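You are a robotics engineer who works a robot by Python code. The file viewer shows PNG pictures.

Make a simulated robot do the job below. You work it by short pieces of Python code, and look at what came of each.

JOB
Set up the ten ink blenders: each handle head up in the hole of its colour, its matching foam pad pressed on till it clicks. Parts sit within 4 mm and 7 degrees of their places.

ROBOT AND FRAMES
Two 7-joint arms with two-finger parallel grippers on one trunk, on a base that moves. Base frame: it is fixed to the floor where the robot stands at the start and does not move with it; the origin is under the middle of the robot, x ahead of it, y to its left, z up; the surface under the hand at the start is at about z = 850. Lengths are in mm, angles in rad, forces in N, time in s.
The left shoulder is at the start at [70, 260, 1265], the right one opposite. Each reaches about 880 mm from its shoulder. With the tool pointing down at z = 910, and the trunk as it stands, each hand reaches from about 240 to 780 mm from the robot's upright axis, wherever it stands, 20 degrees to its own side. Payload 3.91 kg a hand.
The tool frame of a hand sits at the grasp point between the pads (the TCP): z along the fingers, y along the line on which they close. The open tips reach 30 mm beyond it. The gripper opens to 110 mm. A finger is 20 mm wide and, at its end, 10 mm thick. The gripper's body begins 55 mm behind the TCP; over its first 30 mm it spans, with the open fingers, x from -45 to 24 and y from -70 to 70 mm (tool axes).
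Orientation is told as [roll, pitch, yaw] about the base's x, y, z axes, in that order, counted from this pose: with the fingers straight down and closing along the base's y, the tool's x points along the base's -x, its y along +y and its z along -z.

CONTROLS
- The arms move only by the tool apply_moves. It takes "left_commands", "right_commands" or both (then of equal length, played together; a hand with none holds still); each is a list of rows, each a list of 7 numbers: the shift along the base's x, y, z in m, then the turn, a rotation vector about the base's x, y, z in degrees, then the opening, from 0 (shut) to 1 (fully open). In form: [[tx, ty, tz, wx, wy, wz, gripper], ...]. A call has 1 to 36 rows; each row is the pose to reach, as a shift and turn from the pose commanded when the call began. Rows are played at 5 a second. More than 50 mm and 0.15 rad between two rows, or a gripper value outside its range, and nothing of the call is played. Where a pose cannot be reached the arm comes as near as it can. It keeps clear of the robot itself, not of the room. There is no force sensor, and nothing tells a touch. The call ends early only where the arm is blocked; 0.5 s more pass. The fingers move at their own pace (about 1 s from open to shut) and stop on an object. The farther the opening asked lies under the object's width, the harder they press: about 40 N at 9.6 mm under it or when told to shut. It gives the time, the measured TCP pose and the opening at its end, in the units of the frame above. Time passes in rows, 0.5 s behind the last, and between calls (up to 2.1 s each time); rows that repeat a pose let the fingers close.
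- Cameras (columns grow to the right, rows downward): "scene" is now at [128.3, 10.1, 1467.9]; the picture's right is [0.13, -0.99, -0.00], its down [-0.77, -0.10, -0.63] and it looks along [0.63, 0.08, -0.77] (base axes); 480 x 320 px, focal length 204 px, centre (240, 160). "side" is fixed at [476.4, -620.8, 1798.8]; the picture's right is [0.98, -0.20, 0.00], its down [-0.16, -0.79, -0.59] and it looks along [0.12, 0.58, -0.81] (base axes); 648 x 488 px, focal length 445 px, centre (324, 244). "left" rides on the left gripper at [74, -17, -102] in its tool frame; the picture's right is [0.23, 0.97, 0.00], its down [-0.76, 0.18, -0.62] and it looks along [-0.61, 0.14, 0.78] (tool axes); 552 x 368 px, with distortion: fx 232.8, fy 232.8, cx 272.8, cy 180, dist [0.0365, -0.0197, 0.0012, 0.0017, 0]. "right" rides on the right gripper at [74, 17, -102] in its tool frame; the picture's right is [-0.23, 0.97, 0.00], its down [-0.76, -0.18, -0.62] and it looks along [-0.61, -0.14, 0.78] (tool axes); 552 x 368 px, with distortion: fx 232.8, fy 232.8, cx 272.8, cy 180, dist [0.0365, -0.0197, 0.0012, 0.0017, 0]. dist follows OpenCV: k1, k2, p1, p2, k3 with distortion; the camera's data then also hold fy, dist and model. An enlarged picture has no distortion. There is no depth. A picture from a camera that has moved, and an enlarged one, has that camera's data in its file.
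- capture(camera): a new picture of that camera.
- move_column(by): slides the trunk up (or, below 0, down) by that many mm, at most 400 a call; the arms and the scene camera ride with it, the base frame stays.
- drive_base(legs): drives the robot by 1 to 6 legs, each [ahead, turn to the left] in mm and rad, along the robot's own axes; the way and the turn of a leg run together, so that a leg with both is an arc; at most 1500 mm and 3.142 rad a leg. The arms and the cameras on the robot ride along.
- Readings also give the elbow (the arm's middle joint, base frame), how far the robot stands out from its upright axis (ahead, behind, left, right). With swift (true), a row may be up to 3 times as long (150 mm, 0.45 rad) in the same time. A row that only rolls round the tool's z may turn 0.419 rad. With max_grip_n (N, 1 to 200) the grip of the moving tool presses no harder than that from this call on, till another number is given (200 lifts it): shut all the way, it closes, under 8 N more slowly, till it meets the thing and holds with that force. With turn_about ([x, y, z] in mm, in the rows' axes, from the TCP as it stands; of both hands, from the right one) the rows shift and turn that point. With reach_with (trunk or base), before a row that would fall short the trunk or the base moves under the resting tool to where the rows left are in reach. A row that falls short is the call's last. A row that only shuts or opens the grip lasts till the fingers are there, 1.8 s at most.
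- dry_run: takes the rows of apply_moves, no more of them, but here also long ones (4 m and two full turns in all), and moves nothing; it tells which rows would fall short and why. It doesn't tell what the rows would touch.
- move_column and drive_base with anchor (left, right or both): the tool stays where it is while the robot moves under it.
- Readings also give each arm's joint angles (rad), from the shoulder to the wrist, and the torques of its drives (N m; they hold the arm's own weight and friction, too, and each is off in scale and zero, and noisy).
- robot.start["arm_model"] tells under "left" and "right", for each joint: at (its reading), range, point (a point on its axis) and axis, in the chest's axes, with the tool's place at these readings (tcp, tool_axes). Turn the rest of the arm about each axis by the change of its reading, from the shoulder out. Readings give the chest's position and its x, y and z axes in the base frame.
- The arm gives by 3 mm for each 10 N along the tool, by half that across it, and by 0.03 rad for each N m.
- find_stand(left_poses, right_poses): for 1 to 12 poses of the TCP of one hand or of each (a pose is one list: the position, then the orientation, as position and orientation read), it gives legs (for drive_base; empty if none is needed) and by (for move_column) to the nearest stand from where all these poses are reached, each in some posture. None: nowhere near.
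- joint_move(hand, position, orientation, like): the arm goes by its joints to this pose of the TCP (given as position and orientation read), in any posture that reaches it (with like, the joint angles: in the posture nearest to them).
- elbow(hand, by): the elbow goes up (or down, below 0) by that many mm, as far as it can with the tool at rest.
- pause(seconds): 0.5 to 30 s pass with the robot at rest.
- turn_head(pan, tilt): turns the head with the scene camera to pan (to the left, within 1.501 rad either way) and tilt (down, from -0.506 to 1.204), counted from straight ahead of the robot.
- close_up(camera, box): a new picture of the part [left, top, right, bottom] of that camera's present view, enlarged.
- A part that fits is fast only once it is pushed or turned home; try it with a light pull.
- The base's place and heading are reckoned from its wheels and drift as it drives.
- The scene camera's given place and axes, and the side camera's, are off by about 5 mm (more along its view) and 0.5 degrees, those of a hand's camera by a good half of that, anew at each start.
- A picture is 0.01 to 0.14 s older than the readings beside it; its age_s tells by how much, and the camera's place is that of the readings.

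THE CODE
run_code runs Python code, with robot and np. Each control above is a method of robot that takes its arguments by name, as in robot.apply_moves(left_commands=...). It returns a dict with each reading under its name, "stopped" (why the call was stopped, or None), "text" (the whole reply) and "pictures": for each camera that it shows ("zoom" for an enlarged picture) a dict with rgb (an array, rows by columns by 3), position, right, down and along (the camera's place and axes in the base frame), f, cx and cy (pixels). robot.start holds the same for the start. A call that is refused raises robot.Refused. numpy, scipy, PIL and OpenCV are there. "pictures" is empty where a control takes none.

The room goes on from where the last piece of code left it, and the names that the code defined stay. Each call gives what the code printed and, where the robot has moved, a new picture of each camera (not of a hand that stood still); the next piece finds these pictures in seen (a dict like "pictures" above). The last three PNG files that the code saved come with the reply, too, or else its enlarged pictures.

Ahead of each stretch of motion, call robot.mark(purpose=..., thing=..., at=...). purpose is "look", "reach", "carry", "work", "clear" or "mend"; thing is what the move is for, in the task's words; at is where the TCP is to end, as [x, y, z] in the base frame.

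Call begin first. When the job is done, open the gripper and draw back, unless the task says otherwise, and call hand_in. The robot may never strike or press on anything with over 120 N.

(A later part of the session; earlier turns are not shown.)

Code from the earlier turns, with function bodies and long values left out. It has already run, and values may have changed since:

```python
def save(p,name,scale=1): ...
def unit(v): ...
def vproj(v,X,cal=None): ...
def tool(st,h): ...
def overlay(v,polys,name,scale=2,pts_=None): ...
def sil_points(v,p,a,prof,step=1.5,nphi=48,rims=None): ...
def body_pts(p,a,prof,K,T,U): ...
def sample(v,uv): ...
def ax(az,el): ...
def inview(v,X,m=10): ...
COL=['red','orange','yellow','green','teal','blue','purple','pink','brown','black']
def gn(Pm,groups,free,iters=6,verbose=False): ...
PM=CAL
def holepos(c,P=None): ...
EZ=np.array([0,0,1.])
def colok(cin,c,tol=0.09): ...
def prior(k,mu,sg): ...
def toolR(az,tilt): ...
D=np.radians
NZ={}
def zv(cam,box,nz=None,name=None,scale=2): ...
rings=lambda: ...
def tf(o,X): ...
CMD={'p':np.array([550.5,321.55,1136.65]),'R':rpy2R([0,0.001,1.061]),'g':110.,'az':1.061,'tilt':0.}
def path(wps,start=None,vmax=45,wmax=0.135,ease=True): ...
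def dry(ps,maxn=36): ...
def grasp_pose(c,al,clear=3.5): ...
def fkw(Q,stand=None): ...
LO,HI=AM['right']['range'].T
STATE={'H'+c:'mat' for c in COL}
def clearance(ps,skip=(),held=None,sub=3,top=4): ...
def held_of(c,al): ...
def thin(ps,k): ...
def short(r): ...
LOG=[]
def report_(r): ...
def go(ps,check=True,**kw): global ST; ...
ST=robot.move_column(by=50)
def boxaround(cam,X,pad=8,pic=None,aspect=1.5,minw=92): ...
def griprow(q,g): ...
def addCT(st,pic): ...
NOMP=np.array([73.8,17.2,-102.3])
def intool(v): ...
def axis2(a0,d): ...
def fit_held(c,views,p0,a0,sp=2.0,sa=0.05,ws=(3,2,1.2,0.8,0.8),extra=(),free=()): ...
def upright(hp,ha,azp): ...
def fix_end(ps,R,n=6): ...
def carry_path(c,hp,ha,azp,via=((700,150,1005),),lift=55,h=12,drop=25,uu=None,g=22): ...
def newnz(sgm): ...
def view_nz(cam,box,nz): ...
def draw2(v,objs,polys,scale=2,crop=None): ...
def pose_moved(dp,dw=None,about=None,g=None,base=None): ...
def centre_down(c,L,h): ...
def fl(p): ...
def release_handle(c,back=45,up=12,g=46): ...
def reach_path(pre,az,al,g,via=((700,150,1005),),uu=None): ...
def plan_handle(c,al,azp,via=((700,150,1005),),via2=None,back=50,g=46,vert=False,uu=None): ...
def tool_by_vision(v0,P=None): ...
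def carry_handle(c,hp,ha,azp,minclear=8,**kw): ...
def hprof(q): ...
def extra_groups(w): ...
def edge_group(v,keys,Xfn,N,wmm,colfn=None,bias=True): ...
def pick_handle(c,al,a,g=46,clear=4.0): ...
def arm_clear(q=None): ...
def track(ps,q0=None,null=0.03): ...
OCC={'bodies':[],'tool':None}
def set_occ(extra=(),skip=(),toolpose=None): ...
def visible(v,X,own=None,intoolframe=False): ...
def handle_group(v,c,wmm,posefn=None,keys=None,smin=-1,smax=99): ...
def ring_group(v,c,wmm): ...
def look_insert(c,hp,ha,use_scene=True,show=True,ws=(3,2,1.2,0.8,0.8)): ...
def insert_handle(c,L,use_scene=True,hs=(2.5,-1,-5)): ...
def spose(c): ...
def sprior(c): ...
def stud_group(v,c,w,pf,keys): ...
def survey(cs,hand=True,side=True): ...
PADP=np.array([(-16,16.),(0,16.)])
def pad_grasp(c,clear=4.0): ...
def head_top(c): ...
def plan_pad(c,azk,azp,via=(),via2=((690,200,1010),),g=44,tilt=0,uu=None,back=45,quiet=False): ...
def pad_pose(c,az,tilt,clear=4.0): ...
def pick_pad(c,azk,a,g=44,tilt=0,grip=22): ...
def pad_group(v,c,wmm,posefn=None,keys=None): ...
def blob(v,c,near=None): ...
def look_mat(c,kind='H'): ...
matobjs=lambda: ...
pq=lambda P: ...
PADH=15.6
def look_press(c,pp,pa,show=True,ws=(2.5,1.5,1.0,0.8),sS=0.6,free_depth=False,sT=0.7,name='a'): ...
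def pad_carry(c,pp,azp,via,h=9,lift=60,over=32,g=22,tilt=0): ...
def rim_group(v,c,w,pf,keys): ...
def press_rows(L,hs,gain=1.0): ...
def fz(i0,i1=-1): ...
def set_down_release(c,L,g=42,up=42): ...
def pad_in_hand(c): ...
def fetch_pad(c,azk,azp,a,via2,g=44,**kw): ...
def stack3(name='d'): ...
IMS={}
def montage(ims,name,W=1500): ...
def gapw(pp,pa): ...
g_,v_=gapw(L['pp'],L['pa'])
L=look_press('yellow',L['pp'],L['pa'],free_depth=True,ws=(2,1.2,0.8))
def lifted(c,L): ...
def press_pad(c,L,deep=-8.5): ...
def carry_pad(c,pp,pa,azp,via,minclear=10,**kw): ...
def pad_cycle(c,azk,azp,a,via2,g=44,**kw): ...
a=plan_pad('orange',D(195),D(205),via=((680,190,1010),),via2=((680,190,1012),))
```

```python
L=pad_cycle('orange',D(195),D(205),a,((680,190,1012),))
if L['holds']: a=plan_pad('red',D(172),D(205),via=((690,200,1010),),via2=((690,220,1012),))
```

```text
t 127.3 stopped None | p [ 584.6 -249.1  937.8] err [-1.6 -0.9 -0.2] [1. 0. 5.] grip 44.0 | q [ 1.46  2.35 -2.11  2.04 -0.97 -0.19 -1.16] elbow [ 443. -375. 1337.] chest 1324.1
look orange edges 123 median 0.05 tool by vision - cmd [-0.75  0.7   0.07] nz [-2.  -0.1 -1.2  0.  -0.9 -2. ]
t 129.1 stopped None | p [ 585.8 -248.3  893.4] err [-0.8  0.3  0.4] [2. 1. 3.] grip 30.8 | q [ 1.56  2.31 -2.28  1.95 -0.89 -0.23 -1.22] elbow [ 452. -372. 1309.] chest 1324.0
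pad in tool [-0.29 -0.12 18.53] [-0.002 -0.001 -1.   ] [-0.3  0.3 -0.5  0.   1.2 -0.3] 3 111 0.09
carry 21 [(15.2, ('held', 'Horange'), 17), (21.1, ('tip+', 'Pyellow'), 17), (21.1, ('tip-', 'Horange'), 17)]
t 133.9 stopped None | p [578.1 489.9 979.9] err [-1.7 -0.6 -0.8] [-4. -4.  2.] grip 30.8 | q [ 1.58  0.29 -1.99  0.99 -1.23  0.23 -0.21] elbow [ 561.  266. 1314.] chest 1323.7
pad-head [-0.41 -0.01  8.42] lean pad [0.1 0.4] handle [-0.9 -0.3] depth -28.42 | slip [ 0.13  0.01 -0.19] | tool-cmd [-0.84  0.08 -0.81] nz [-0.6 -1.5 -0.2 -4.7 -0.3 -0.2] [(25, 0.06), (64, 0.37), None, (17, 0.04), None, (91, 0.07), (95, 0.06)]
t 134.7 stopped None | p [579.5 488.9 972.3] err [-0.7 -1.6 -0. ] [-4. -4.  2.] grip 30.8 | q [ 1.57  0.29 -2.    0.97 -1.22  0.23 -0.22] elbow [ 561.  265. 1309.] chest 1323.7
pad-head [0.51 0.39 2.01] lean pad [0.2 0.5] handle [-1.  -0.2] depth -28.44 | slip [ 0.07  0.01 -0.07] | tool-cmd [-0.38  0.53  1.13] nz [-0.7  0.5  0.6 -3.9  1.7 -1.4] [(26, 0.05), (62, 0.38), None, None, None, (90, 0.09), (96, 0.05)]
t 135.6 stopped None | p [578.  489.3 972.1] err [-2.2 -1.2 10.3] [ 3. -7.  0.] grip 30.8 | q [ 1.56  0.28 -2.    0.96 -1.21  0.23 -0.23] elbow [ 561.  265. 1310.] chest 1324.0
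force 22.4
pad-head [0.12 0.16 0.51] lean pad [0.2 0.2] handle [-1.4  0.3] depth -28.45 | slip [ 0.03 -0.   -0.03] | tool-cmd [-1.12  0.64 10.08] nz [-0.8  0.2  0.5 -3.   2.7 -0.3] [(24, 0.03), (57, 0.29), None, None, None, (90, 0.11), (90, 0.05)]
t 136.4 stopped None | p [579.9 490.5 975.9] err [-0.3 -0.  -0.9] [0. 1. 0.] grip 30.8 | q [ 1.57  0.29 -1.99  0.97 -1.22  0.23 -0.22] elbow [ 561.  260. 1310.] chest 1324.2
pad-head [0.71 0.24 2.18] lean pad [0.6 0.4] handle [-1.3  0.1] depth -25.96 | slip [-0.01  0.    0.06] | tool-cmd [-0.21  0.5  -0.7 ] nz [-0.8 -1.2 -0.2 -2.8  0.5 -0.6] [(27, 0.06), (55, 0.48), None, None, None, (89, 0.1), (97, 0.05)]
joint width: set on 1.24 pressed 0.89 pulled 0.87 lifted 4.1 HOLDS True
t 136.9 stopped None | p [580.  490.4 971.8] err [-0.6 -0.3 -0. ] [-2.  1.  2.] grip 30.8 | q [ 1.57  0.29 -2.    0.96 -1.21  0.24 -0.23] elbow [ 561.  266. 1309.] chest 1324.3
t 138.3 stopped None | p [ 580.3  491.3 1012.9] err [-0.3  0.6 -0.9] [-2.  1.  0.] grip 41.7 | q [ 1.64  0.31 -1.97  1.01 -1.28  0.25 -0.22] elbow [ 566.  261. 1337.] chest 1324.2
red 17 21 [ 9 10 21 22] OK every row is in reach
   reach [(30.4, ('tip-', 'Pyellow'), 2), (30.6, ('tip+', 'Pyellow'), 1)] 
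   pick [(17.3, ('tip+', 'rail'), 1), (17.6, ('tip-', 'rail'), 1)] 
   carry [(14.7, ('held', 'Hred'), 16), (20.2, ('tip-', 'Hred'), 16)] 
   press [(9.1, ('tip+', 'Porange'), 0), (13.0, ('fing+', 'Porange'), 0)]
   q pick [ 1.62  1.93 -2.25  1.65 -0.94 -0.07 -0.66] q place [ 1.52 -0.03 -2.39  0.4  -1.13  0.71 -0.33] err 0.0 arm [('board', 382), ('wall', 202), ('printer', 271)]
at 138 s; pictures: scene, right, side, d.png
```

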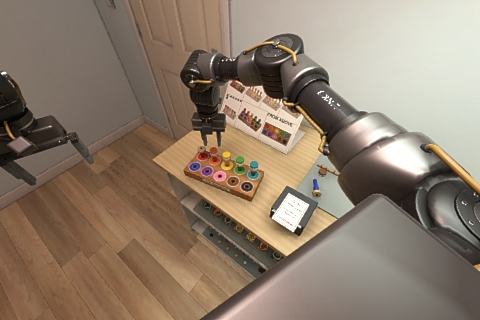

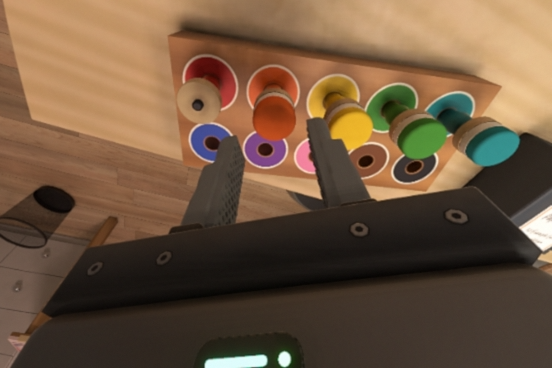

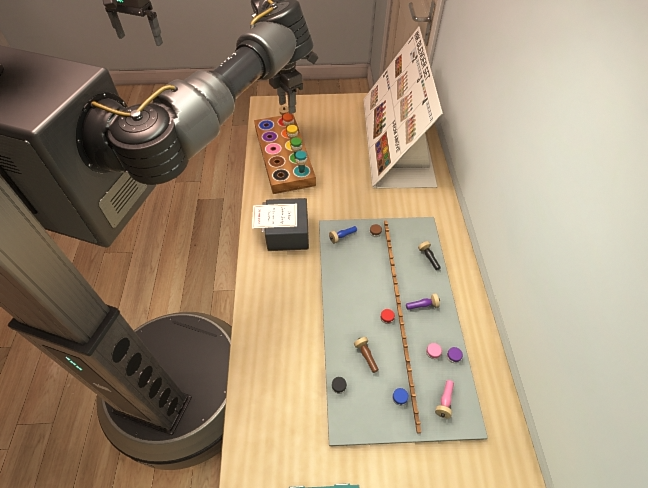

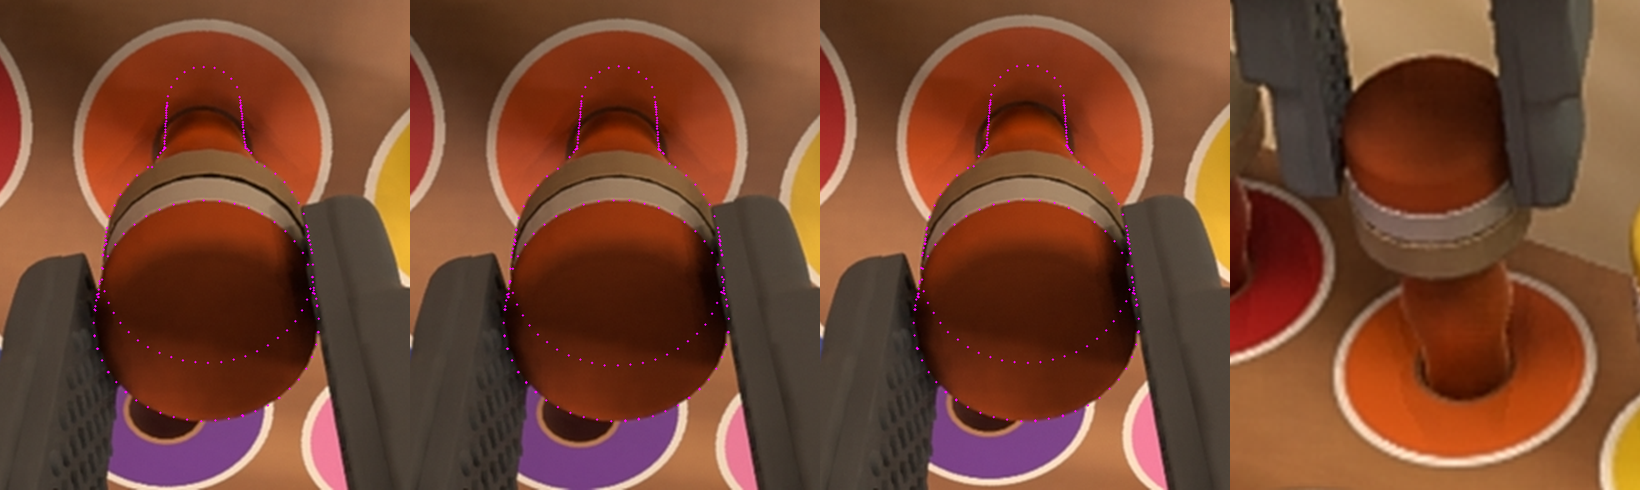

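```python
L=pad_cycle('red',D(172),D(205),a,((690,220,1012),))
```

```text
t 142.7 stopped None | p [ 716.7 -170.5  937.1] err [-1.7  1.8 -0.9] [-2.  3.  5.] grip 43.7 | q [ 1.56  1.99 -2.03  1.74 -1.11 -0.07 -0.64] elbow [ 559. -306. 1312.] chest 1323.6
look red edges 123 median 0.06 tool by vision - cmd [-1.59  2.58  0.1 ] nz [-0.7 -0.3  0.5  0.5 -1.2 -0.1]
t 144.3 stopped None | p [ 719.9 -174.4  892.4] err [ 0.5 -0.6 -0.6] [ 4. -4.  5.] grip 31.0 | q [ 1.57  1.94 -2.19  1.68 -0.94 -0.06 -0.65] elbow [ 572. -298. 1301.] chest 1314.8
pad in tool [-0.12 -0.04 18.04] [ 0.001 -0.003 -1.   ] [-0.   0.  -0.   0.1 -0.  -0. ] 1 72 0.06
carry 21 [(14.8, ('held', 'Hred'), 17), (20.3, ('tip-', 'Hred'), 17), (20.6, ('tip+', 'Hred'), 17)]
t 149.8 stopped None | p [576.  548.6 979.1] err [ 0.5  0.1 -1. ] [ 2. -0. -1.] grip 31.0 | q [ 1.56 -0.   -2.34  0.47 -1.14  0.66 -0.31] elbow [ 472.  323. 1287.] chest 1314.4
pad-head [0.45 0.61 8.52] lean pad [ 0.3 -0.1] handle [-0.4 -0.6] depth -28.6 | slip [-0.16 -0.02  0.26] | tool-cmd [ 0.12  0.37 -0.26] nz [-0.7 -0.7 -0.7 -1.  -2.1 -2.1] [(27, 0.27), (65, 0.44), None, (13, 0.05), None, (84, 0.06), (79, 0.06)]
t 150.7 stopped None | p [574.7 548.3 971.3] err [-0.4  0.4 -0.3] [ 1. -2. -1.] grip 31.0 | q [ 1.54 -0.01 -2.35  0.45 -1.13  0.67 -0.31] elbow [ 472.  321. 1284.] chest 1314.5
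pad-head [ 0.3  -0.1   1.63] lean pad [ 0.4 -0. ] handle [-0.4 -0.7] depth -28.64 | slip [ 0.01  0.02 -0.02] | tool-cmd [0.63 0.08 1.32] nz [ 0.2 -0.2 -1.  -1.8 -1.  -0.9] [(23, 0.04), (57, 0.44), None, None, None, (85, 0.1), (83, 0.06)]
t 151.4 stopped None | p [575.3 547.6 971.5] err [ 0.2 -0.3 10.1] [ 7.  1. -3.] grip 31.0 | q [ 1.54 -0.01 -2.35  0.45 -1.12  0.67 -0.31] elbow [ 472.  325. 1282.] chest 1314.3
force 19.2
pad-head [0.17 0.04 0.78] lean pad [ 0.5 -0.4] handle [-0.6 -0.9] depth -28.66 | slip [ 0.   -0.01  0.01] | tool-cmd [ 0.4  -0.26 10.57] nz [-0.5 -0.  -0.8  0.4  0.  -1. ] [(22, 0.05), (54, 0.36), None, None, None, (85, 0.09), (80, 0.06)]
t 152.4 stopped None | p [577.9 546.  977.2] err [ 2.8 -1.9  0.8] [ 5.  2. -1.] grip 31.0 | q [ 1.55  0.   -2.33  0.47 -1.14  0.65 -0.31] elbow [ 474.  317. 1283.] chest 1314.4
pad-head [0.88 0.28 3.03] lean pad [ 0.7 -0.2] handle [-0.4 -1. ] depth -26.12 | slip [-0.01 -0.    0.02] | tool-cmd [ 1.62 -0.15  0.38] nz [-0.8  0.  -0.2 -0.2 -1.3 -2.4] [(22, 0.11), (60, 0.35), None, None, None, (85, 0.11), (83, 0.06)]
joint width: set on 1.11 pressed 0.74 pulled 0.77 lifted 4.8 HOLDS True
t 153.2 stopped None | p [576.6 549.3 971.8] err [1.5 0.5 1.1] [1. 0. 0.] grip 31.0 | q [ 1.54 -0.02 -2.37  0.45 -1.12  0.68 -0.3 ] elbow [ 470.  321. 1282.] chest 1314.5
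t 154.4 stopped None | p [ 577.7  547.9 1011.3] err [ 2.6 -0.9 -1.4] [ 3. -1.  0.] grip 41.5 | q [ 1.62  0.02 -2.3   0.53 -1.2   0.64 -0.33] elbow [ 480.  318. 1312.] chest 1314.4
at 154 s; pictures: scene, right, side, d.png
```

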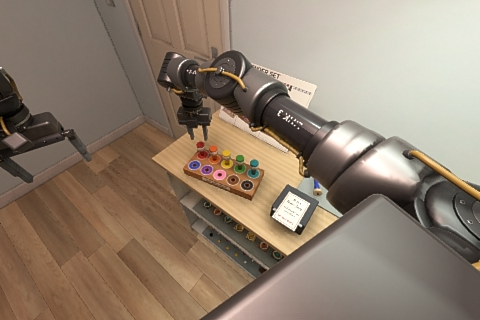

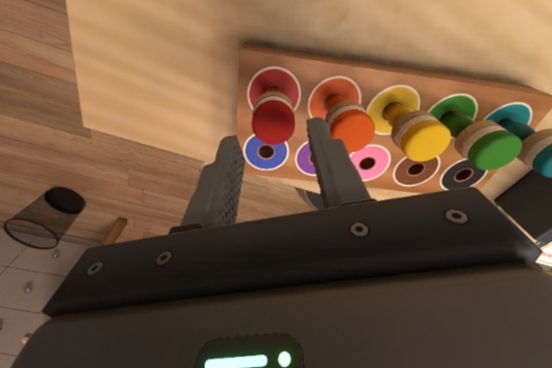

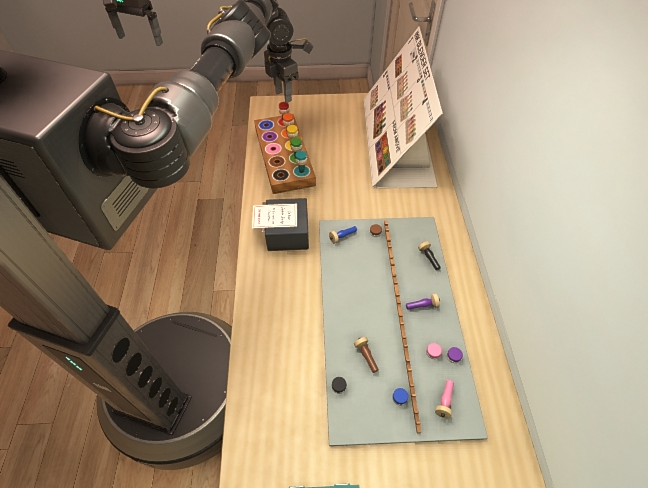

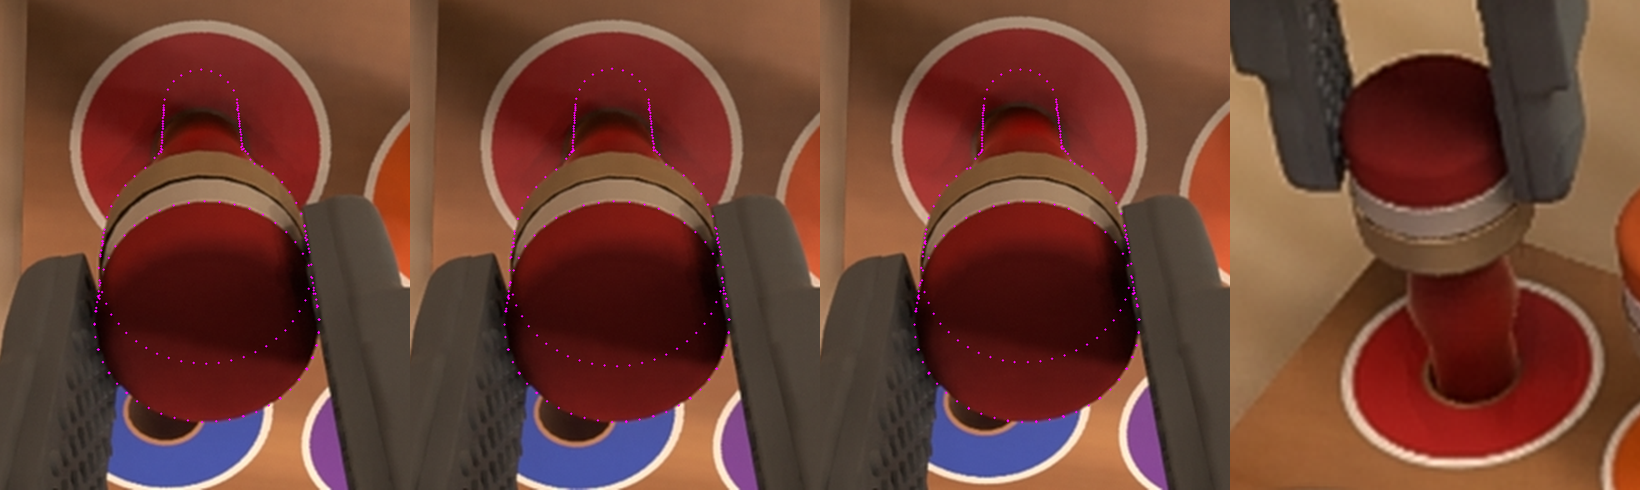

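```python
def carry_path(c,hp,ha,azp,via=((700,150,1005),),lift=55,h=12,drop=25,uu=None,g=22):
    R,azi,ti=upright(hp,ha,azp); pi_=holepos(c)+[0,0,h]-R@hp; s0=CMD; P_=[s0['p']+[0,0,lift]]+[np.array(x[:3],float) for x in via]+[pi_+[0,0,drop]]
    L_=np.r_[0,np.cumsum(np.linalg.norm(np.diff(np.array(P_)[:,:2],axis=0),axis=1))]; U=L_/L_[-1]; Ua=U.copy(); Ut=U.copy()
    for i,x in enumerate(via):
        if len(x)>3: Ua[i+1],Ut[i+1]=x[3:5]
    W=[(p,s0['az']+(azi-s0['az'])*ua,s0['tilt']+(ti-s0['tilt'])*ut,g) for p,ua,ut in zip(P_,Ua,Ut)]+[(pi_,azi,ti,g,25)]
    return fix_end(path(W),R)
def reach_path(pre,az,al,g,via=((700,150,1005),),uu=None):
    s0=CMD; P_=[s0['p']]+[np.array(x[:3],float) for x in via]+[pre]
    L_=np.r_[0,np.cumsum(np.linalg.norm(np.diff(np.array(P_),axis=0),axis=1))]; U=L_/L_[-1]; Ua=U.copy(); Ut=U.copy()
    for i,x in enumerate(via):
        if len(x)>3: Ua[i+1],Ut[i+1]=x[3:5]
    return path([(p,s0['az']+(az-s0['az'])*ua,s0['tilt']+(al-s0['tilt'])*ut,g) for p,ua,ut in zip(P_[1:],Ua[1:],Ut[1:])])
def plan_handle(c,al,azp,via,via2,back=48,g=44,vert=True,drop=28,lift=55):
    pg,az,zc=grasp_pose(c,al,4); R=toolR(az,al); pre=pg+(back*EZ if vert else -back*R[:,2]); a=reach_path(pre,az,al,g,via); b=path([(pg,az,al,g,18)],a[-1])
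    hp,ha=held_of(c,al); keep=dict(CMD); CMD.update(b[-1]); cp=carry_path(c,hp,ha,azp,via2,h=5,drop=drop,lift=lift); CMD.update(keep)
    d=[dict(cp[-1],p=cp[-1]['p']-[0,0,34])]; e=[dict(d[0],g=44.),dict(d[0],p=d[0]['p']-40*d[0]['R'][:,2]+[0,0,14],g=44.)]
    segs=[thin(a,2),b[-1:],cp[1:2]+thin(cp[2:],2),d,e[1:]]; print(c,round(np.degrees(al)),round(np.degrees(azp)),len(a),len(cp),np.cumsum([len(s_) for s_ in segs]),short(dry(sum(segs,[]))))
    Q,er=track(a+b+cp+d+e); mg=np.minimum(Q-LO,HI-Q)
    print('   reach',clearance(a,top=2),'\n   pick',[x for x in clearance(a[-1:]+b,skip=['H'+c],sub=0,top=6) if x[1][1]!='mat'][:2],'\n   carry',clearance(cp[:-2],skip=['H'+c],held=(hp,ha,hprof(PM['HQ'])),sub=0,top=3),'\n   insert',clearance(cp[-1:]+d+e,skip=['H'+c],sub=0,top=3))
    print('   q pick',Q[len(a)+len(b)-1].round(2),'q in',Q[-3].round(2),'err',er.max().round(1),'elbow min z',fkw(Q)[2][:,3,2].min().round(),'wall',min(arm_clear(q)[0][1][1] for q in Q[len(a)-2:len(a)+len(b)+3:2]))
    return a
for al_,azp_ in ((12,245),(16,248)):
    a=plan_handle('blue',D(al_),D(azp_),via=((660,260,1012),),via2=((650,230,1020,0.5,0.15),(545,420,1040,0.9,0.6)))
```

```text
blue 12 245 13 26 [ 7  8 21 22 23] OK every row is in reach
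   reach [(25.6, ('tip+', 'Hblue'), 12), (25.6, ('tip-', 'Hblue'), 12)] 
   pick [(15.3, ('body', 'printer'), 2), (15.4, ('box', 'printer'), 2)] 
   carry [(14.3, ('held', 'Pteal'), 15), (22.0, ('held', 'Pgreen'), 16), (32.3, ('held', 'Pyellow'), 18)] 
   insert [(11.3, ('tip-', 'Hred'), 1), (14.8, ('cam', 'mat'), 0), (26.2, ('fing-', 'Pred'), 1)]
   q pick [ 1.45  1.41 -2.15  2.15 -0.91 -0.59 -0.25] q in [ 1.21  0.46 -2.23  1.61  0.76 -1.08  1.45] err 0.0 elbow min z 1171.0 wall 259
blue 16 248 13 26 [ 7  8 21 22 23] OK every row is in reach
   reach [(25.5, ('tip+', 'Hblue'), 12), (25.5, ('tip-', 'Hblue'), 12)] 
   pick [(11.3, ('box', 'printer'), 2), (12.3, ('body', 'printer'), 2)] 
   carry [(13.2, ('held', 'Pteal'), 15), (20.4, ('held', 'Pgreen'), 16), (31.1, ('held', 'Pyellow'), 18)] 
   insert [(11.2, ('tip-', 'Hred'), 1), (23.5, ('fing-', 'Pred'), 1), (24.8, ('cam', 'mat'), 1)]
   q pick [ 1.42  1.41 -2.16  2.19 -0.87 -0.7  -0.24] q in [ 1.2   0.53 -2.1   1.66  0.54 -1.01  1.49] err 0.0 elbow min z 1174.0 wall 259
at 154 s; pictures: scene, side
```

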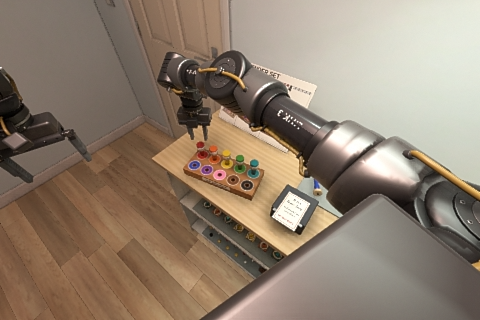

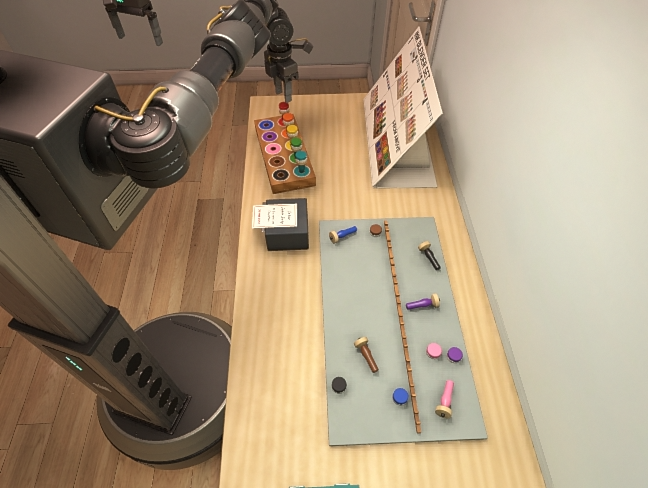

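```python
def boxlines(c0,e1,e2,e3):
    c=np.array([np.array(c0)+i*np.array(e1)+j*np.array(e2)+k*np.array(e3) for i in(0,1) for j in(0,1) for k in(0,1)],float); c=tf(PM['odo'],c)
    return [c[[0,1,3,2,0,4,5,7,6,4]],c[[1,5]],c[[3,7]],c[[2,6]]]
pl=boxlines([458,62,852],[112,-14,0],[18,124,0],[0,0,76])+boxlines([432,90,920],[100,-14,0],[12,84,0],[0,0,10])
v1=zv('side',[240,185,364,265]); v2=zv('scene',[255,170,345,240])
montage([overlay(v1,pl,None),overlay(v2,pl,None)],'a')
a=plan_handle('blue',D(13),D(245),via=((660,260,1012),),via2=((645,230,1035,0.5,0.15),(545,420,1055,0.9,0.6)))
```

```text
blue 13 245 13 26 [ 7  8 21 22 23] OK every row is in reach
   reach [(25.5, ('tip+', 'Hblue'), 12), (25.5, ('tip-', 'Hblue'), 12)] 
   pick [(14.4, ('box', 'printer'), 2), (14.5, ('body', 'printer'), 2)] 
   carry [(29.2, ('held', 'Pteal'), 15), (33.1, ('held', 'Pgreen'), 17), (38.0, ('held', 'Hred'), 22)] 
   insert [(11.3, ('tip-', 'Hred'), 1), (17.3, ('cam', 'mat'), 1), (26.1, ('fing-', 'Pred'), 1)]
   q pick [ 1.44  1.41 -2.16  2.16 -0.9  -0.61 -0.25] q in [ 1.26  0.44 -2.29  1.63  0.69 -1.1   1.55] err 0.0 elbow min z 1186.0 wall 259
at 154 s; pictures: scene, side, a.png
```

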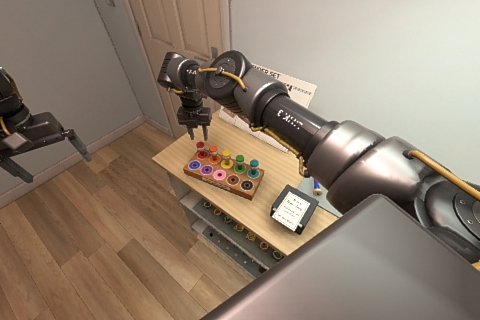

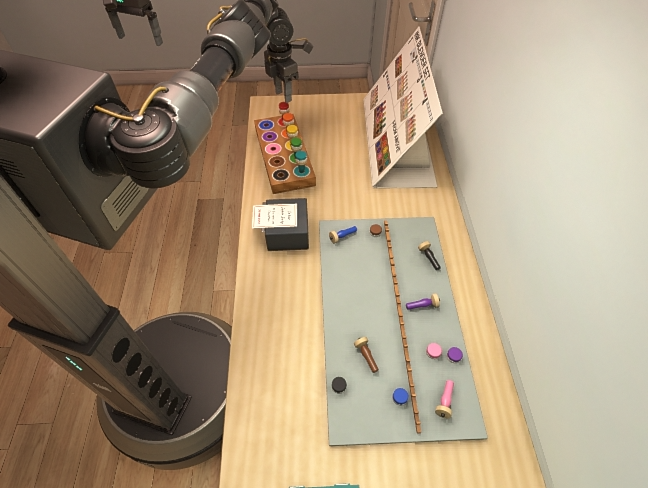

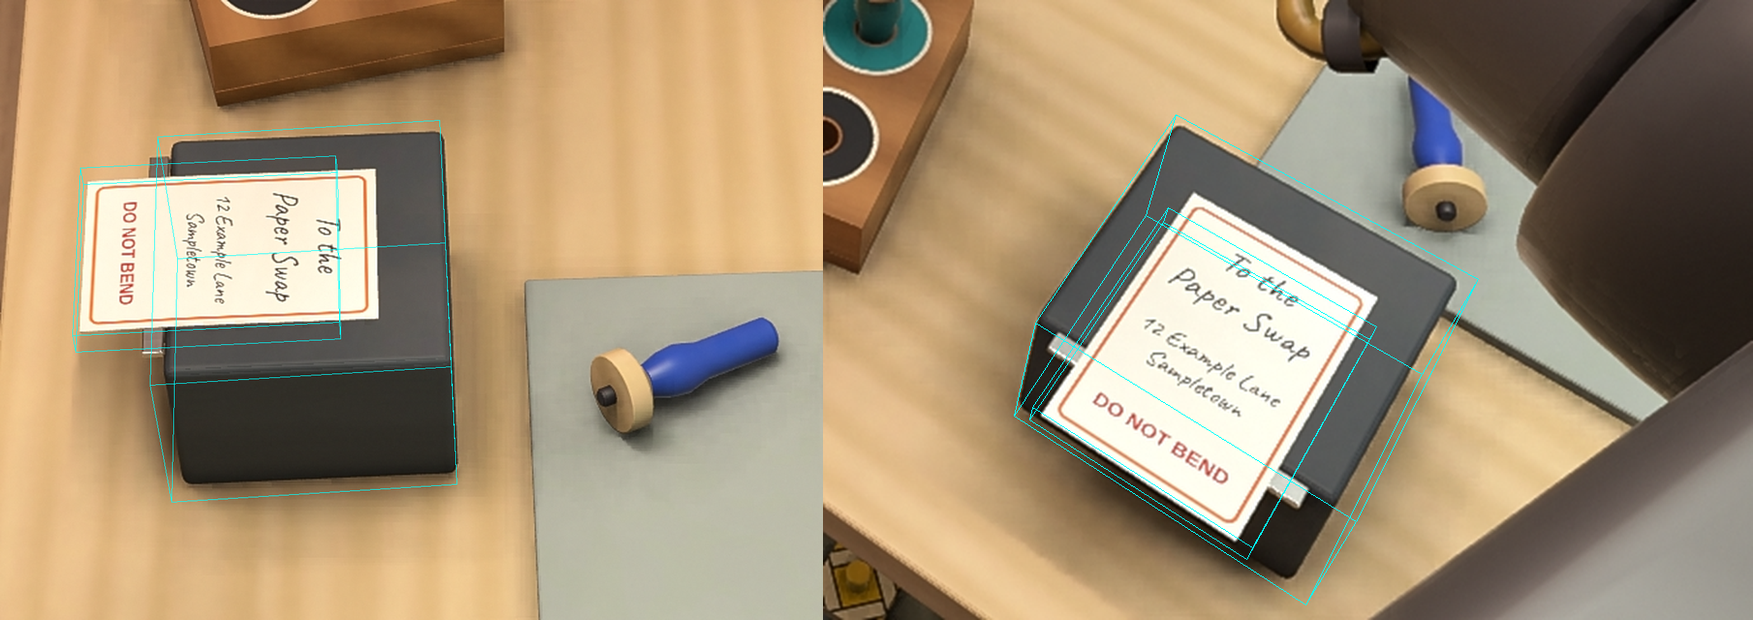

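```python
hp,ha=pick_handle('blue',D(13),a,g=44)
L=carry_handle('blue',hp,ha,D(245),via=((645,230,1035,0.5,0.15),(545,420,1055,0.9,0.6)),h=6)
```

```text
t 158.2 stopped None | p [636.1  71.6 941.5] err [ 1.1 -0.9 -1. ] [ 1. -4.  1.] grip 43.6 | q [ 1.53  1.47 -2.08  2.26 -1.1  -0.56 -0.15] elbow [ 666. -146. 1303.] chest 1317.8
look blue edges 158 median 0.1 tool by vision - cmd [ 0.21  0.34 -0.15] nz [-0.7  0.8  0.1 -0.7 -0.5 -0.4]
t 160.1 stopped None | p [634.1  72.6 893.5] err [-0.8  0.3 -1.1] [ 1. -3.  1.] grip 30.6 | q [ 1.39  1.41 -2.12  2.16 -0.89 -0.63 -0.25] elbow [ 674. -128. 1288.] chest 1317.8
held [67.67  1.22 44.44] [-0.944 -0.017 -0.328] plan [66.4 -0.  43.7] [-0.939  0.    -0.344] (139, 0.112) head [ 0.9  0.  21.2]
carry 26 [(18.4, ('held', 'holder'), 21), (27.7, ('held', 'Pteal'), 13), (29.4, ('tip-', 'Pred'), 21)]
t 165.8 stopped None | p [504.3 525.4 975.2] err [-0.8 -1.   0.5] [-3.  1.  1.] grip 30.6 | q [ 1.31  0.47 -2.29  1.72  0.74 -1.15  1.46] elbow [ 599.  198. 1209.] chest 1320.2
tip-hole [-1.34 -1.19  7.64] lean deg [-0.28 -1.08] | in hand moved [-0.42 -0.29  1.69] [-0.2  1.2] | tool by vision - cmd [-2.28 -2.56  1.83] nz [ 0.3  1.  -0.7 -0.4  0.6 -0.4] [-0.2 -0.3 -0.1  1.5 -1.1  0.3] groups [(19, 0.16), (38, 0.17)]
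at 166 s; pictures: scene, right, side, a.png
```

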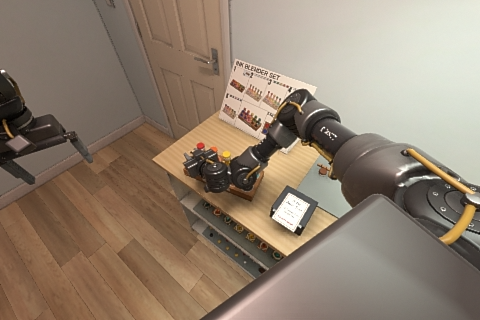

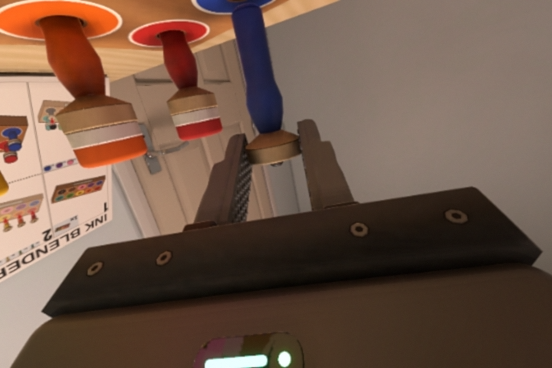

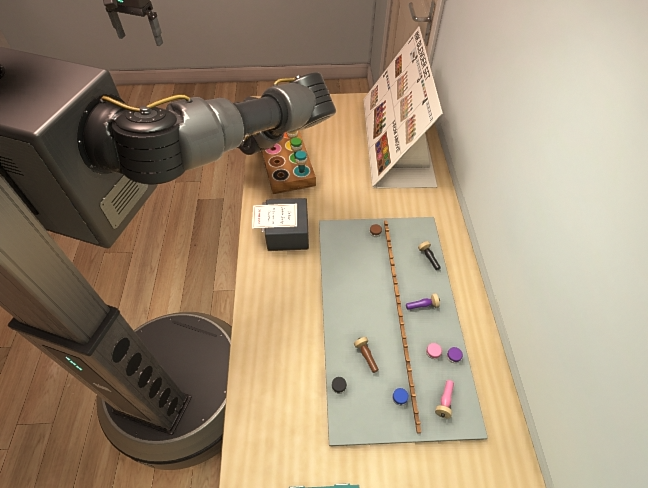

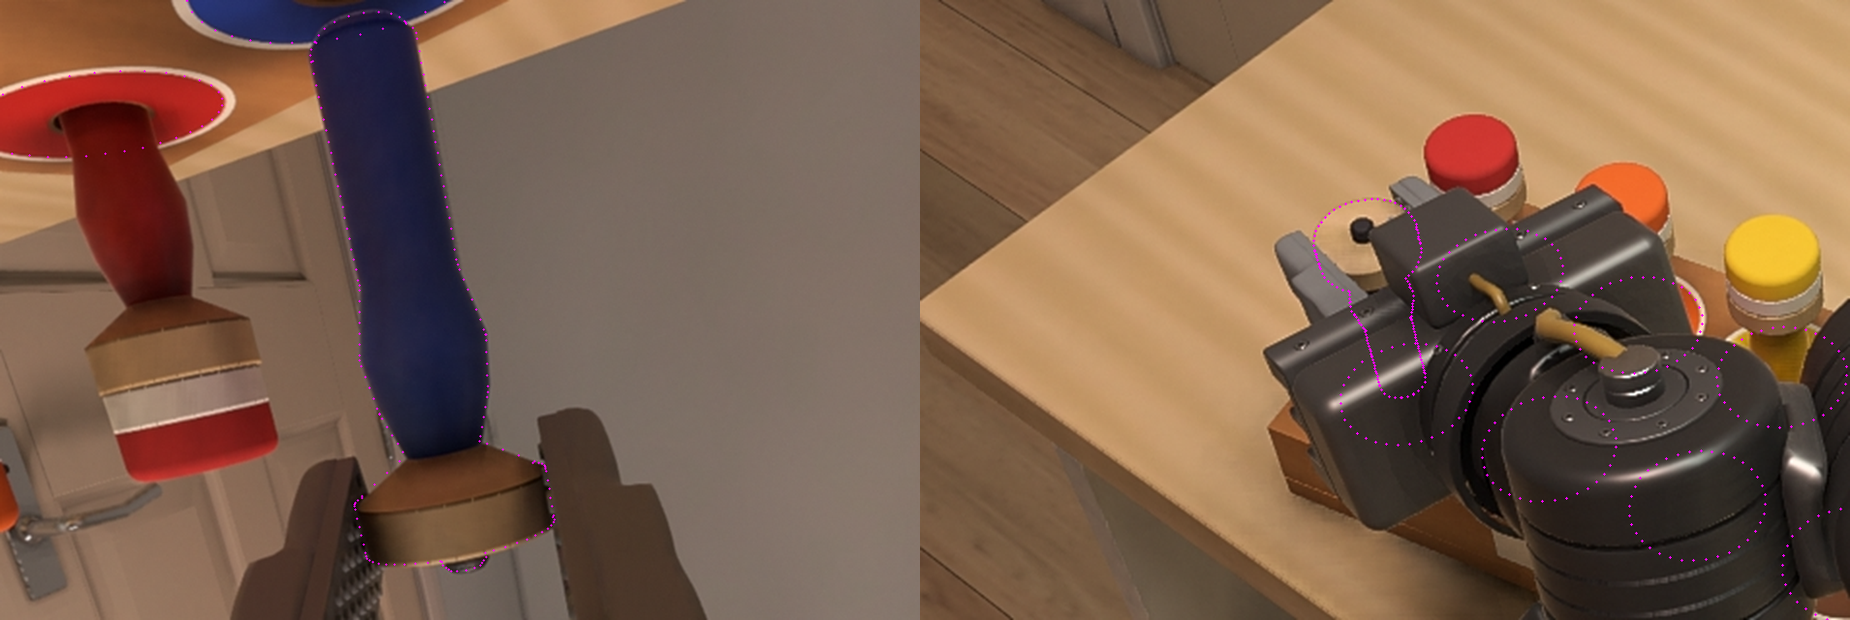

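```python
def handle_group(v,c,wmm,posefn=None,keys=None,smin=-1,smax=99):
    posefn=posefn or (lambda P:(P['H'+c][:3],ax(*P['H'+c][3:]))); keys=keys or ['H'+c]
    p,a=posefn(PM)
    if not inview(v,p+a*50,-60): return None
    prof=hprof(PM['HQ']); K,T,U,N=sil_points(v,p,a,prof); X=body_pts(p,a,prof,K,T,U); s_=(X-p)@a
    ok=visible(v,X,'H'+c,v['p0'] is NOMP)&(s_>smin)&(s_<smax)
    if ok.sum()<8: return None
    K,T,U,N=K[ok],T[ok],U[ok],N[ok]
    def colfn(cin,cout):
        dark=(cin.sum(-1)<140)&(cout.sum(-1)>1.5*cin.sum(-1))
        return np.where(K<5,colok(cin,c,0.16)|dark,np.where(K<8,colok(cin,'wood',0.11),colok(cin,'black',0.12)|dark))
    return edge_group(v,keys+['HQ'],lambda P:body_pts(*posefn(P),hprof(P['HQ']),K,T,U),N,wmm,colfn)
def look_front(c,hp,ha,show=True,ws=(3,2,1.2,0.8,0.8),sp=1.0,sa=0.012,name='a'):
    k1=newnz([0.9,0.9,0.9,2,2,2]); k2=newnz([0.6,0.6,0.6,1.5,1.5,1.5])
    v0=view_nz('right',[160,0,400,175],k1); vr=view_nz('right',[160,0,340,70],k1); vl=view_nz('right',[0,0,260,175],k1)
    def pf(P):
        pt,Rt=tool_by_vision(v0,P); return pt+Rt@P['T'][:3],Rt@axis2(ha,P['T'][3:])
    PM['T']=np.r_[hp,0,0.]; pr=prior('T',PM['T'].copy(),[sp,sp,sp,sa,sa]); mid=(['T'],lambda P:np.array([(P['T'][:3]+71*axis2(ha,P['T'][3:]))[1]/0.15]),None,1)
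    rd=tool(ST,'right'); rp=([k1],lambda P:np.r_[(tool_by_vision(v0,P)[0]-rd[0])/1.2],None,1)
    others=[k for k in COL if STATE['H'+k]=='in']; S0={k:PM['S'+k].copy() for k in others}
    for w in ws:
        tip,a=pf(PM); set_occ([(tip,a,hprof(PM['HQ'])+[0,0.7],'H'+c)],toolpose=(*tool_by_vision(v0),ST['right_grip_width'])); smin=holepos(c)[2]-tip[2]+1
        G=[ring_group(v,k,w) for v in(vr,vl) for k in COL]+[handle_group(vl,k,w,spose(k),['S'+k],29,74 if STATE['P'+k]=='in' else 99) for k in others]
        Gh=[handle_group(intool(v),c,min(w,1.5),lambda P:(P['T'][:3],axis2(ha,P['T'][3:])),['T'],smin) for v in(v0,)]
        G=[g for g in G+Gh if g]; sd=gn(PM,G+[pr,mid,rp,NZ[k1]]+[prior('S'+k,[0,0,-28.3,0,0],[0.3,0.3,0.3,0.02,0.02]) for k in others],['T',k1]+['S'+k for k in others],3)
    tip,a=pf(PM); hp2,ha2=PM['T'][:3].copy(),axis2(ha,PM['T'][3:]); pt,Rt=tool_by_vision(v0); OCC.update(bodies=[],tool=None)
    print('tip-hole',(tip-holepos(c)).round(2),'lean deg',np.degrees(a[:2]).round(2),'| in hand',hp2.round(2),ha2,'sd',sd['T'][:3].round(2),'| tool-cmd',(pt-CMD['p']).round(2),'nz',PM[k1].round(1),sd[k1][:3].round(2),[(len(g[1](PM)),round(float(np.median(np.abs(g[1](PM)))),2)) for g in G])
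    if show: montage([draw2(vl,[(*spose(k)(PM),hprof(PM['HQ'])) for k in others],rings()),draw2(v0,[(tip,a,hprof(PM['HQ']))],rings())],name)
    return dict(tip=tip,a=a,hp=hp2,ha=ha2,pt=pt,Rt=Rt)
hpl,hal=held_of('blue',D(13)); ha_=unit([hal[0],ha[1],hal[2]]); hp_=hp+70.7*ha-70.7*ha_; print(hp_,ha_)
L=look_front('blue',hp_,ha_)
```

```text
[67.263  1.217 45.581] [-0.939 -0.017 -0.344]
tip-hole [-0.9  -1.5   7.87] lean deg [-0.69 -0.84] | in hand [67.17  0.8  45.41] [-0.938 -0.012 -0.346] sd [0.14 0.09 0.36] | tool-cmd [-1.64 -2.28  1.73] nz [-0.   0.8 -0.2 -0.9  0.1  0.3] [0.17 0.19 0.15] [(33, 0.22), (32, 0.12), (60, 0.2), (53, 0.16), (18, 0.14), (62, 0.09), (73, 0.09), (116, 0.06)]
at 166 s; pictures: a.png
```

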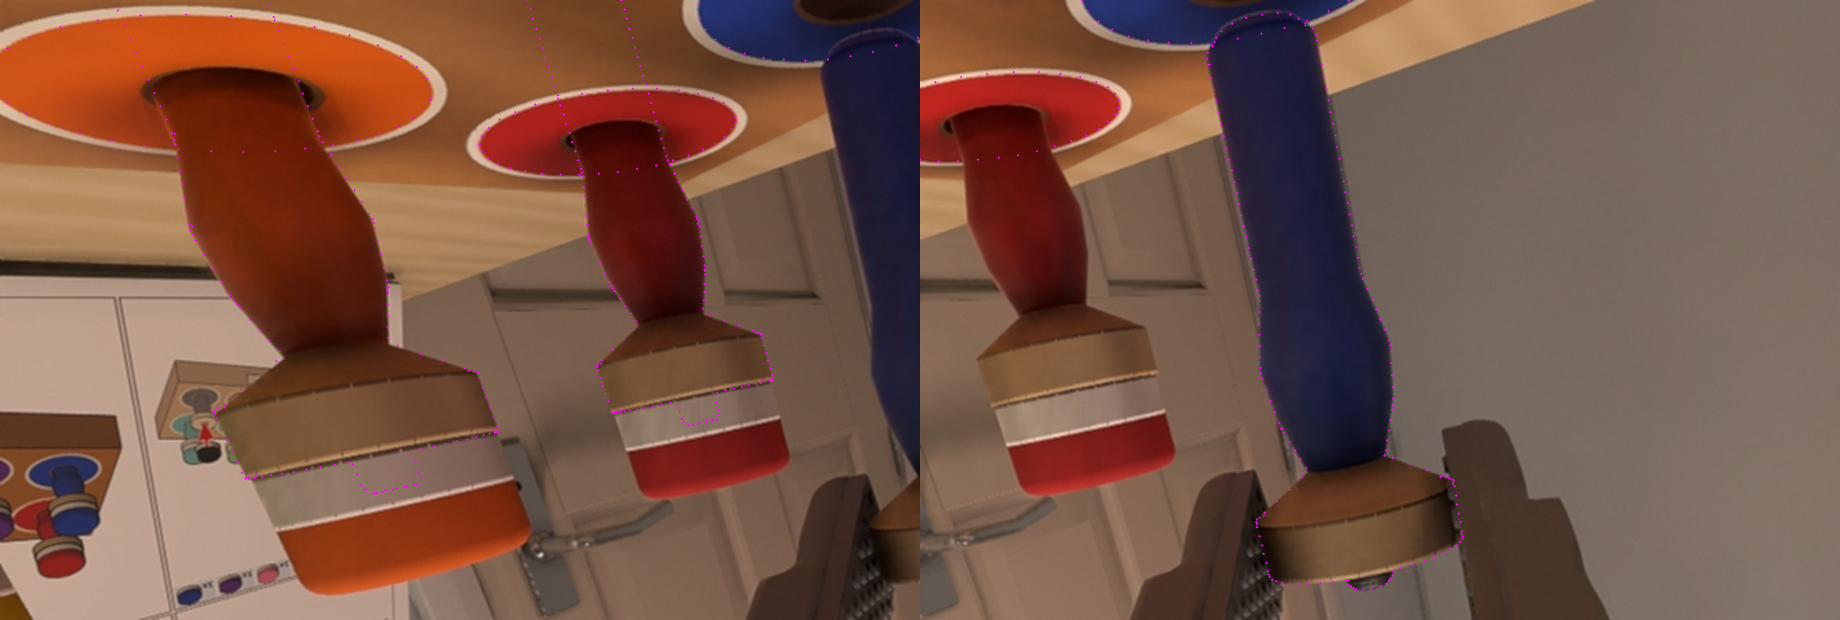

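```python
def insert_front(c,L,hs=(4,1,-2.5,-6.5)):
    go([centre_down(c,L,h) for h in hs])
    L=look_front(c,L['hp'],L['ha'],ws=(2.5,1.2,0.8),sp=0.5); e=L['tip']-holepos(c)
    assert e[2]<-3 and np.hypot(*e[:2])<1.6,e
    L['tip'][:2]=holepos(c)[:2]+0.6*e[:2]
    ps=[centre_down(c,L,h) for h in (-14,-22,-27,-29.8)]; cl=clearance(ps,top=2); print(cl); assert cl[0][0]>6
    go(ps)
    L=look_front(c,L['hp'],L['ha'],ws=(2.5,1.2,0.8),sp=0.5); e=L['tip']-holepos(c)
    assert e[2]<-26.5,e
    return L
L=insert_front('blue',L)
r=release_handle('blue',back=40,up=16,g=44)
```

```text
t 167.1 stopped None | p [505.3 528.7 960.6] err [-1.6 -0.3 -0.1] [-4. -1.  2.] grip 30.6 | q [ 1.23  0.49 -2.18  1.68  0.67 -1.1   1.44] elbow [ 599.  183. 1192.] chest 1321.2
tip-hole [ 0.83  1.48 -8.29] lean deg [-0.22  0.12] | in hand [67.27  0.76 45.4 ] [-0.937 -0.011 -0.35 ] sd [0.19 0.11 0.36] | tool-cmd [-0.95 -0.32  0.1 ] nz [-0.2  0.1  0.2  0.5 -0.2  0.4] [0.09 0.09 0.07] [(33, 0.07), (50, 0.08), (54, 0.09), (61, 0.12), (27, 0.06), (39, 0.06), (58, 0.08), (70, 0.09), (93, 0.05)]
Traceback (most recent call last):
  File "code76", line 12, in <module>
    L=insert_front('blue',L)
  File "code76", line 5, in insert_front
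    assert e[2]<-3 and np.hypot(*e[:2])<1.6,e
           ^^^^^^^^^^^^^^^^^^^^^^^^^^^^^^^^
AssertionError: [ 0.829  1.484 -8.291]
at 167 s; pictures: scene, right, side, a.png
```

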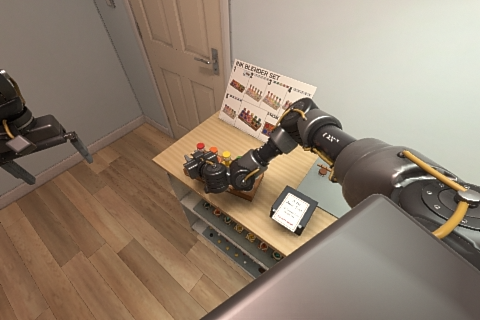

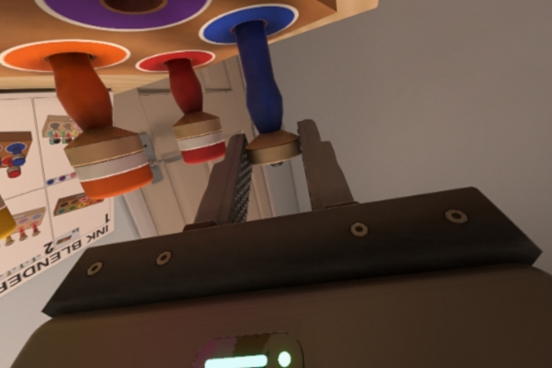

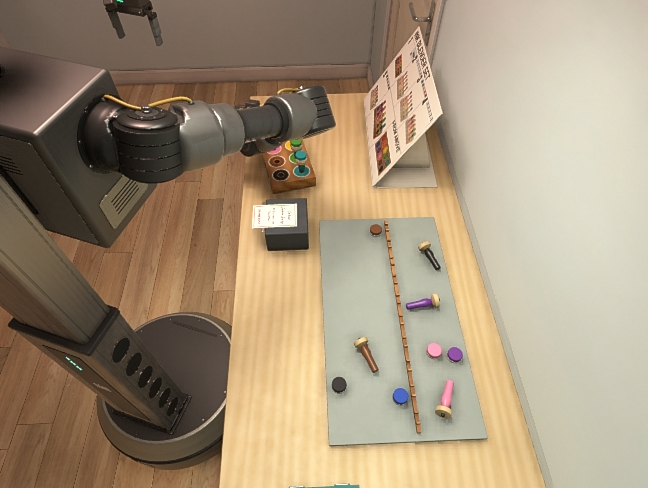

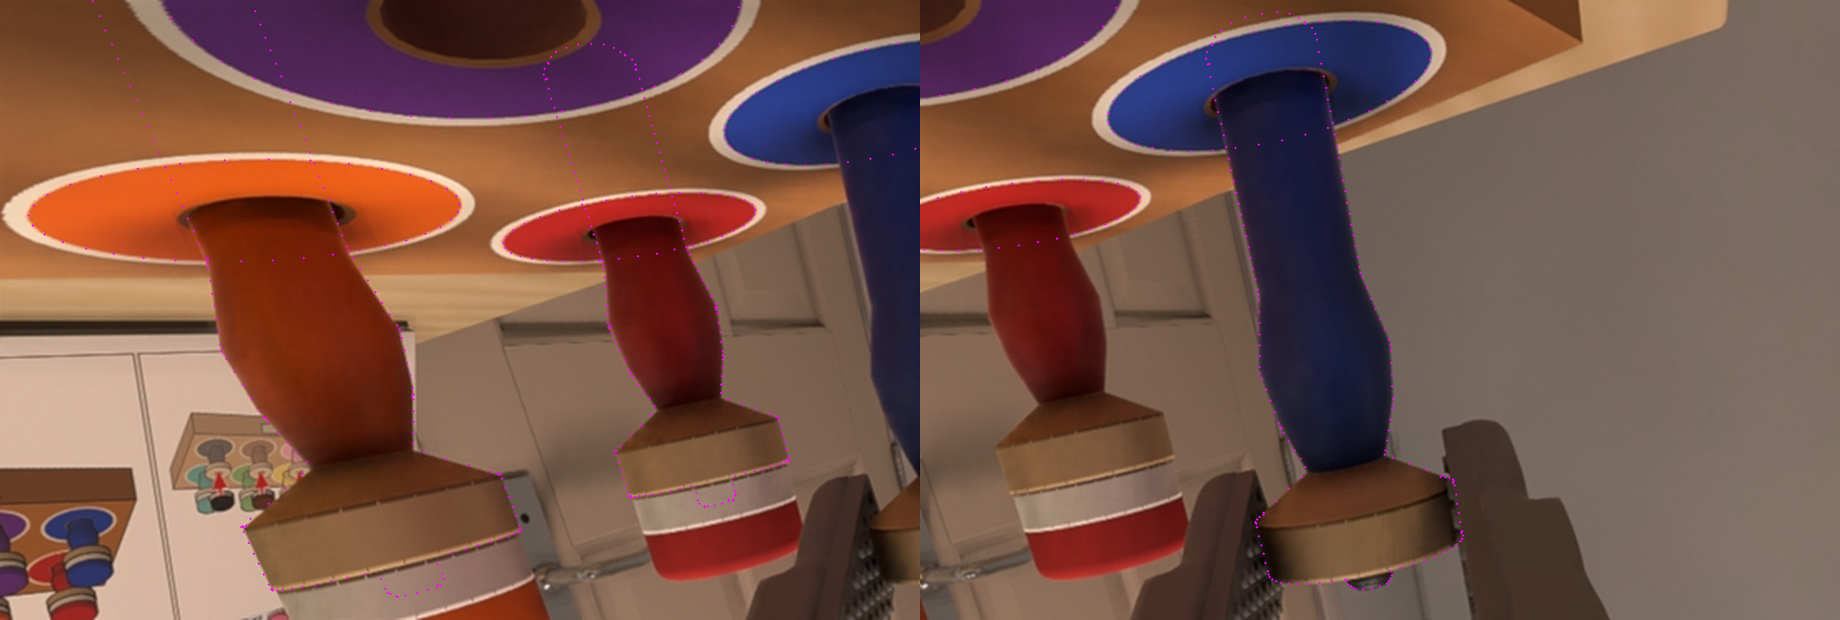

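```python
def home_front(c,L):
    e=L['tip']-holepos(c); L=dict(L,tip=np.r_[holepos(c)[:2]+0.55*e[:2],L['tip'][2]])
    ps=[centre_down(c,L,h) for h in (-14,-22,-27,-29.8)]; cl=clearance(ps,top=2); print(cl); assert cl[0][0]>6
    i0=len(LOG)-1; go(ps); print('force',fz(i0))
    L=look_front(c,L['hp'],L['ha'],ws=(2.5,1.2,0.8),sp=0.5); e=L['tip']-holepos(c)
    assert e[2]<-26.5,e
    return L
def insert_front(c,L,hs=(4,1,-2.5,-6.5)):
    go([centre_down(c,L,h) for h in hs])
    L=look_front(c,L['hp'],L['ha'],ws=(2.5,1.2,0.8),sp=0.5); e=L['tip']-holepos(c)
    assert e[2]<-3.5 and np.hypot(*e[:2])<2.0,e
    return home_front(c,L)
L=look_front('blue',hp_,ha_,show=False)
L=home_front('blue',L)
r=release_handle('blue',back=40,up=16,g=44)
```

```text
tip-hole [ 0.81  1.43 -8.28] lean deg [-0.11  0.28] | in hand [67.27  0.78 45.31] [-0.938 -0.012 -0.347] sd [0.25 0.12 0.49] | tool-cmd [-0.91 -0.3   0.08] nz [-0.2  0.1  0.3  0.6 -0.3  0.3] [0.09 0.09 0.07] [(34, 0.07), (50, 0.07), (53, 0.08), (61, 0.12), (28, 0.07), (39, 0.06), (57, 0.08), (70, 0.08), (90, 0.06)]
[(17.3, ('cam', 'mat'), 3), (19.8, ('tip-', 'Hred'), 3)]
t 168.3 stopped None | p [506.6 527.7 940.2] err [-0.  -0.2  1.1] [ 0.  1. -0.] grip 30.6 | q [ 1.17  0.48 -2.15  1.61  0.73 -1.06  1.39] elbow [ 594.  179. 1168.] chest 1320.5
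force 3.3
tip-hole [  1.08   1.27 -28.25] lean deg [ 0.  -0.5] | in hand [67.36  0.76 45.36] [-0.936 -0.012 -0.353] sd [0.19 0.16 0.37] | tool-cmd [-0.02  0.07  1.7 ] nz [ 0.8  0.5 -0.2  2.5 -1.6 -2.2] [0.06 0.06 0.06] [(11, 0.36), (26, 0.25), (31, 0.11), (13, 0.52), (56, 0.18), (13, 0.29), (69, 0.19), (38, 0.08), (50, 0.07), (80, 0.09)]
release [(23.6, ('tip+', 'Hblue'), 0), (24.2, ('tip-', 'Hblue'), 0)]
t 169.6 stopped None | p [490.9 493.  970.1] err [ 0.3 -0.9  1.3] [-5.  4.  2.] grip 43.5 | q [ 1.14  0.52 -2.15  1.79  1.06 -1.11  1.05] elbow [ 602.  166. 1159.] chest 1320.1
at 170 s; pictures: scene, right, side, a.png
```

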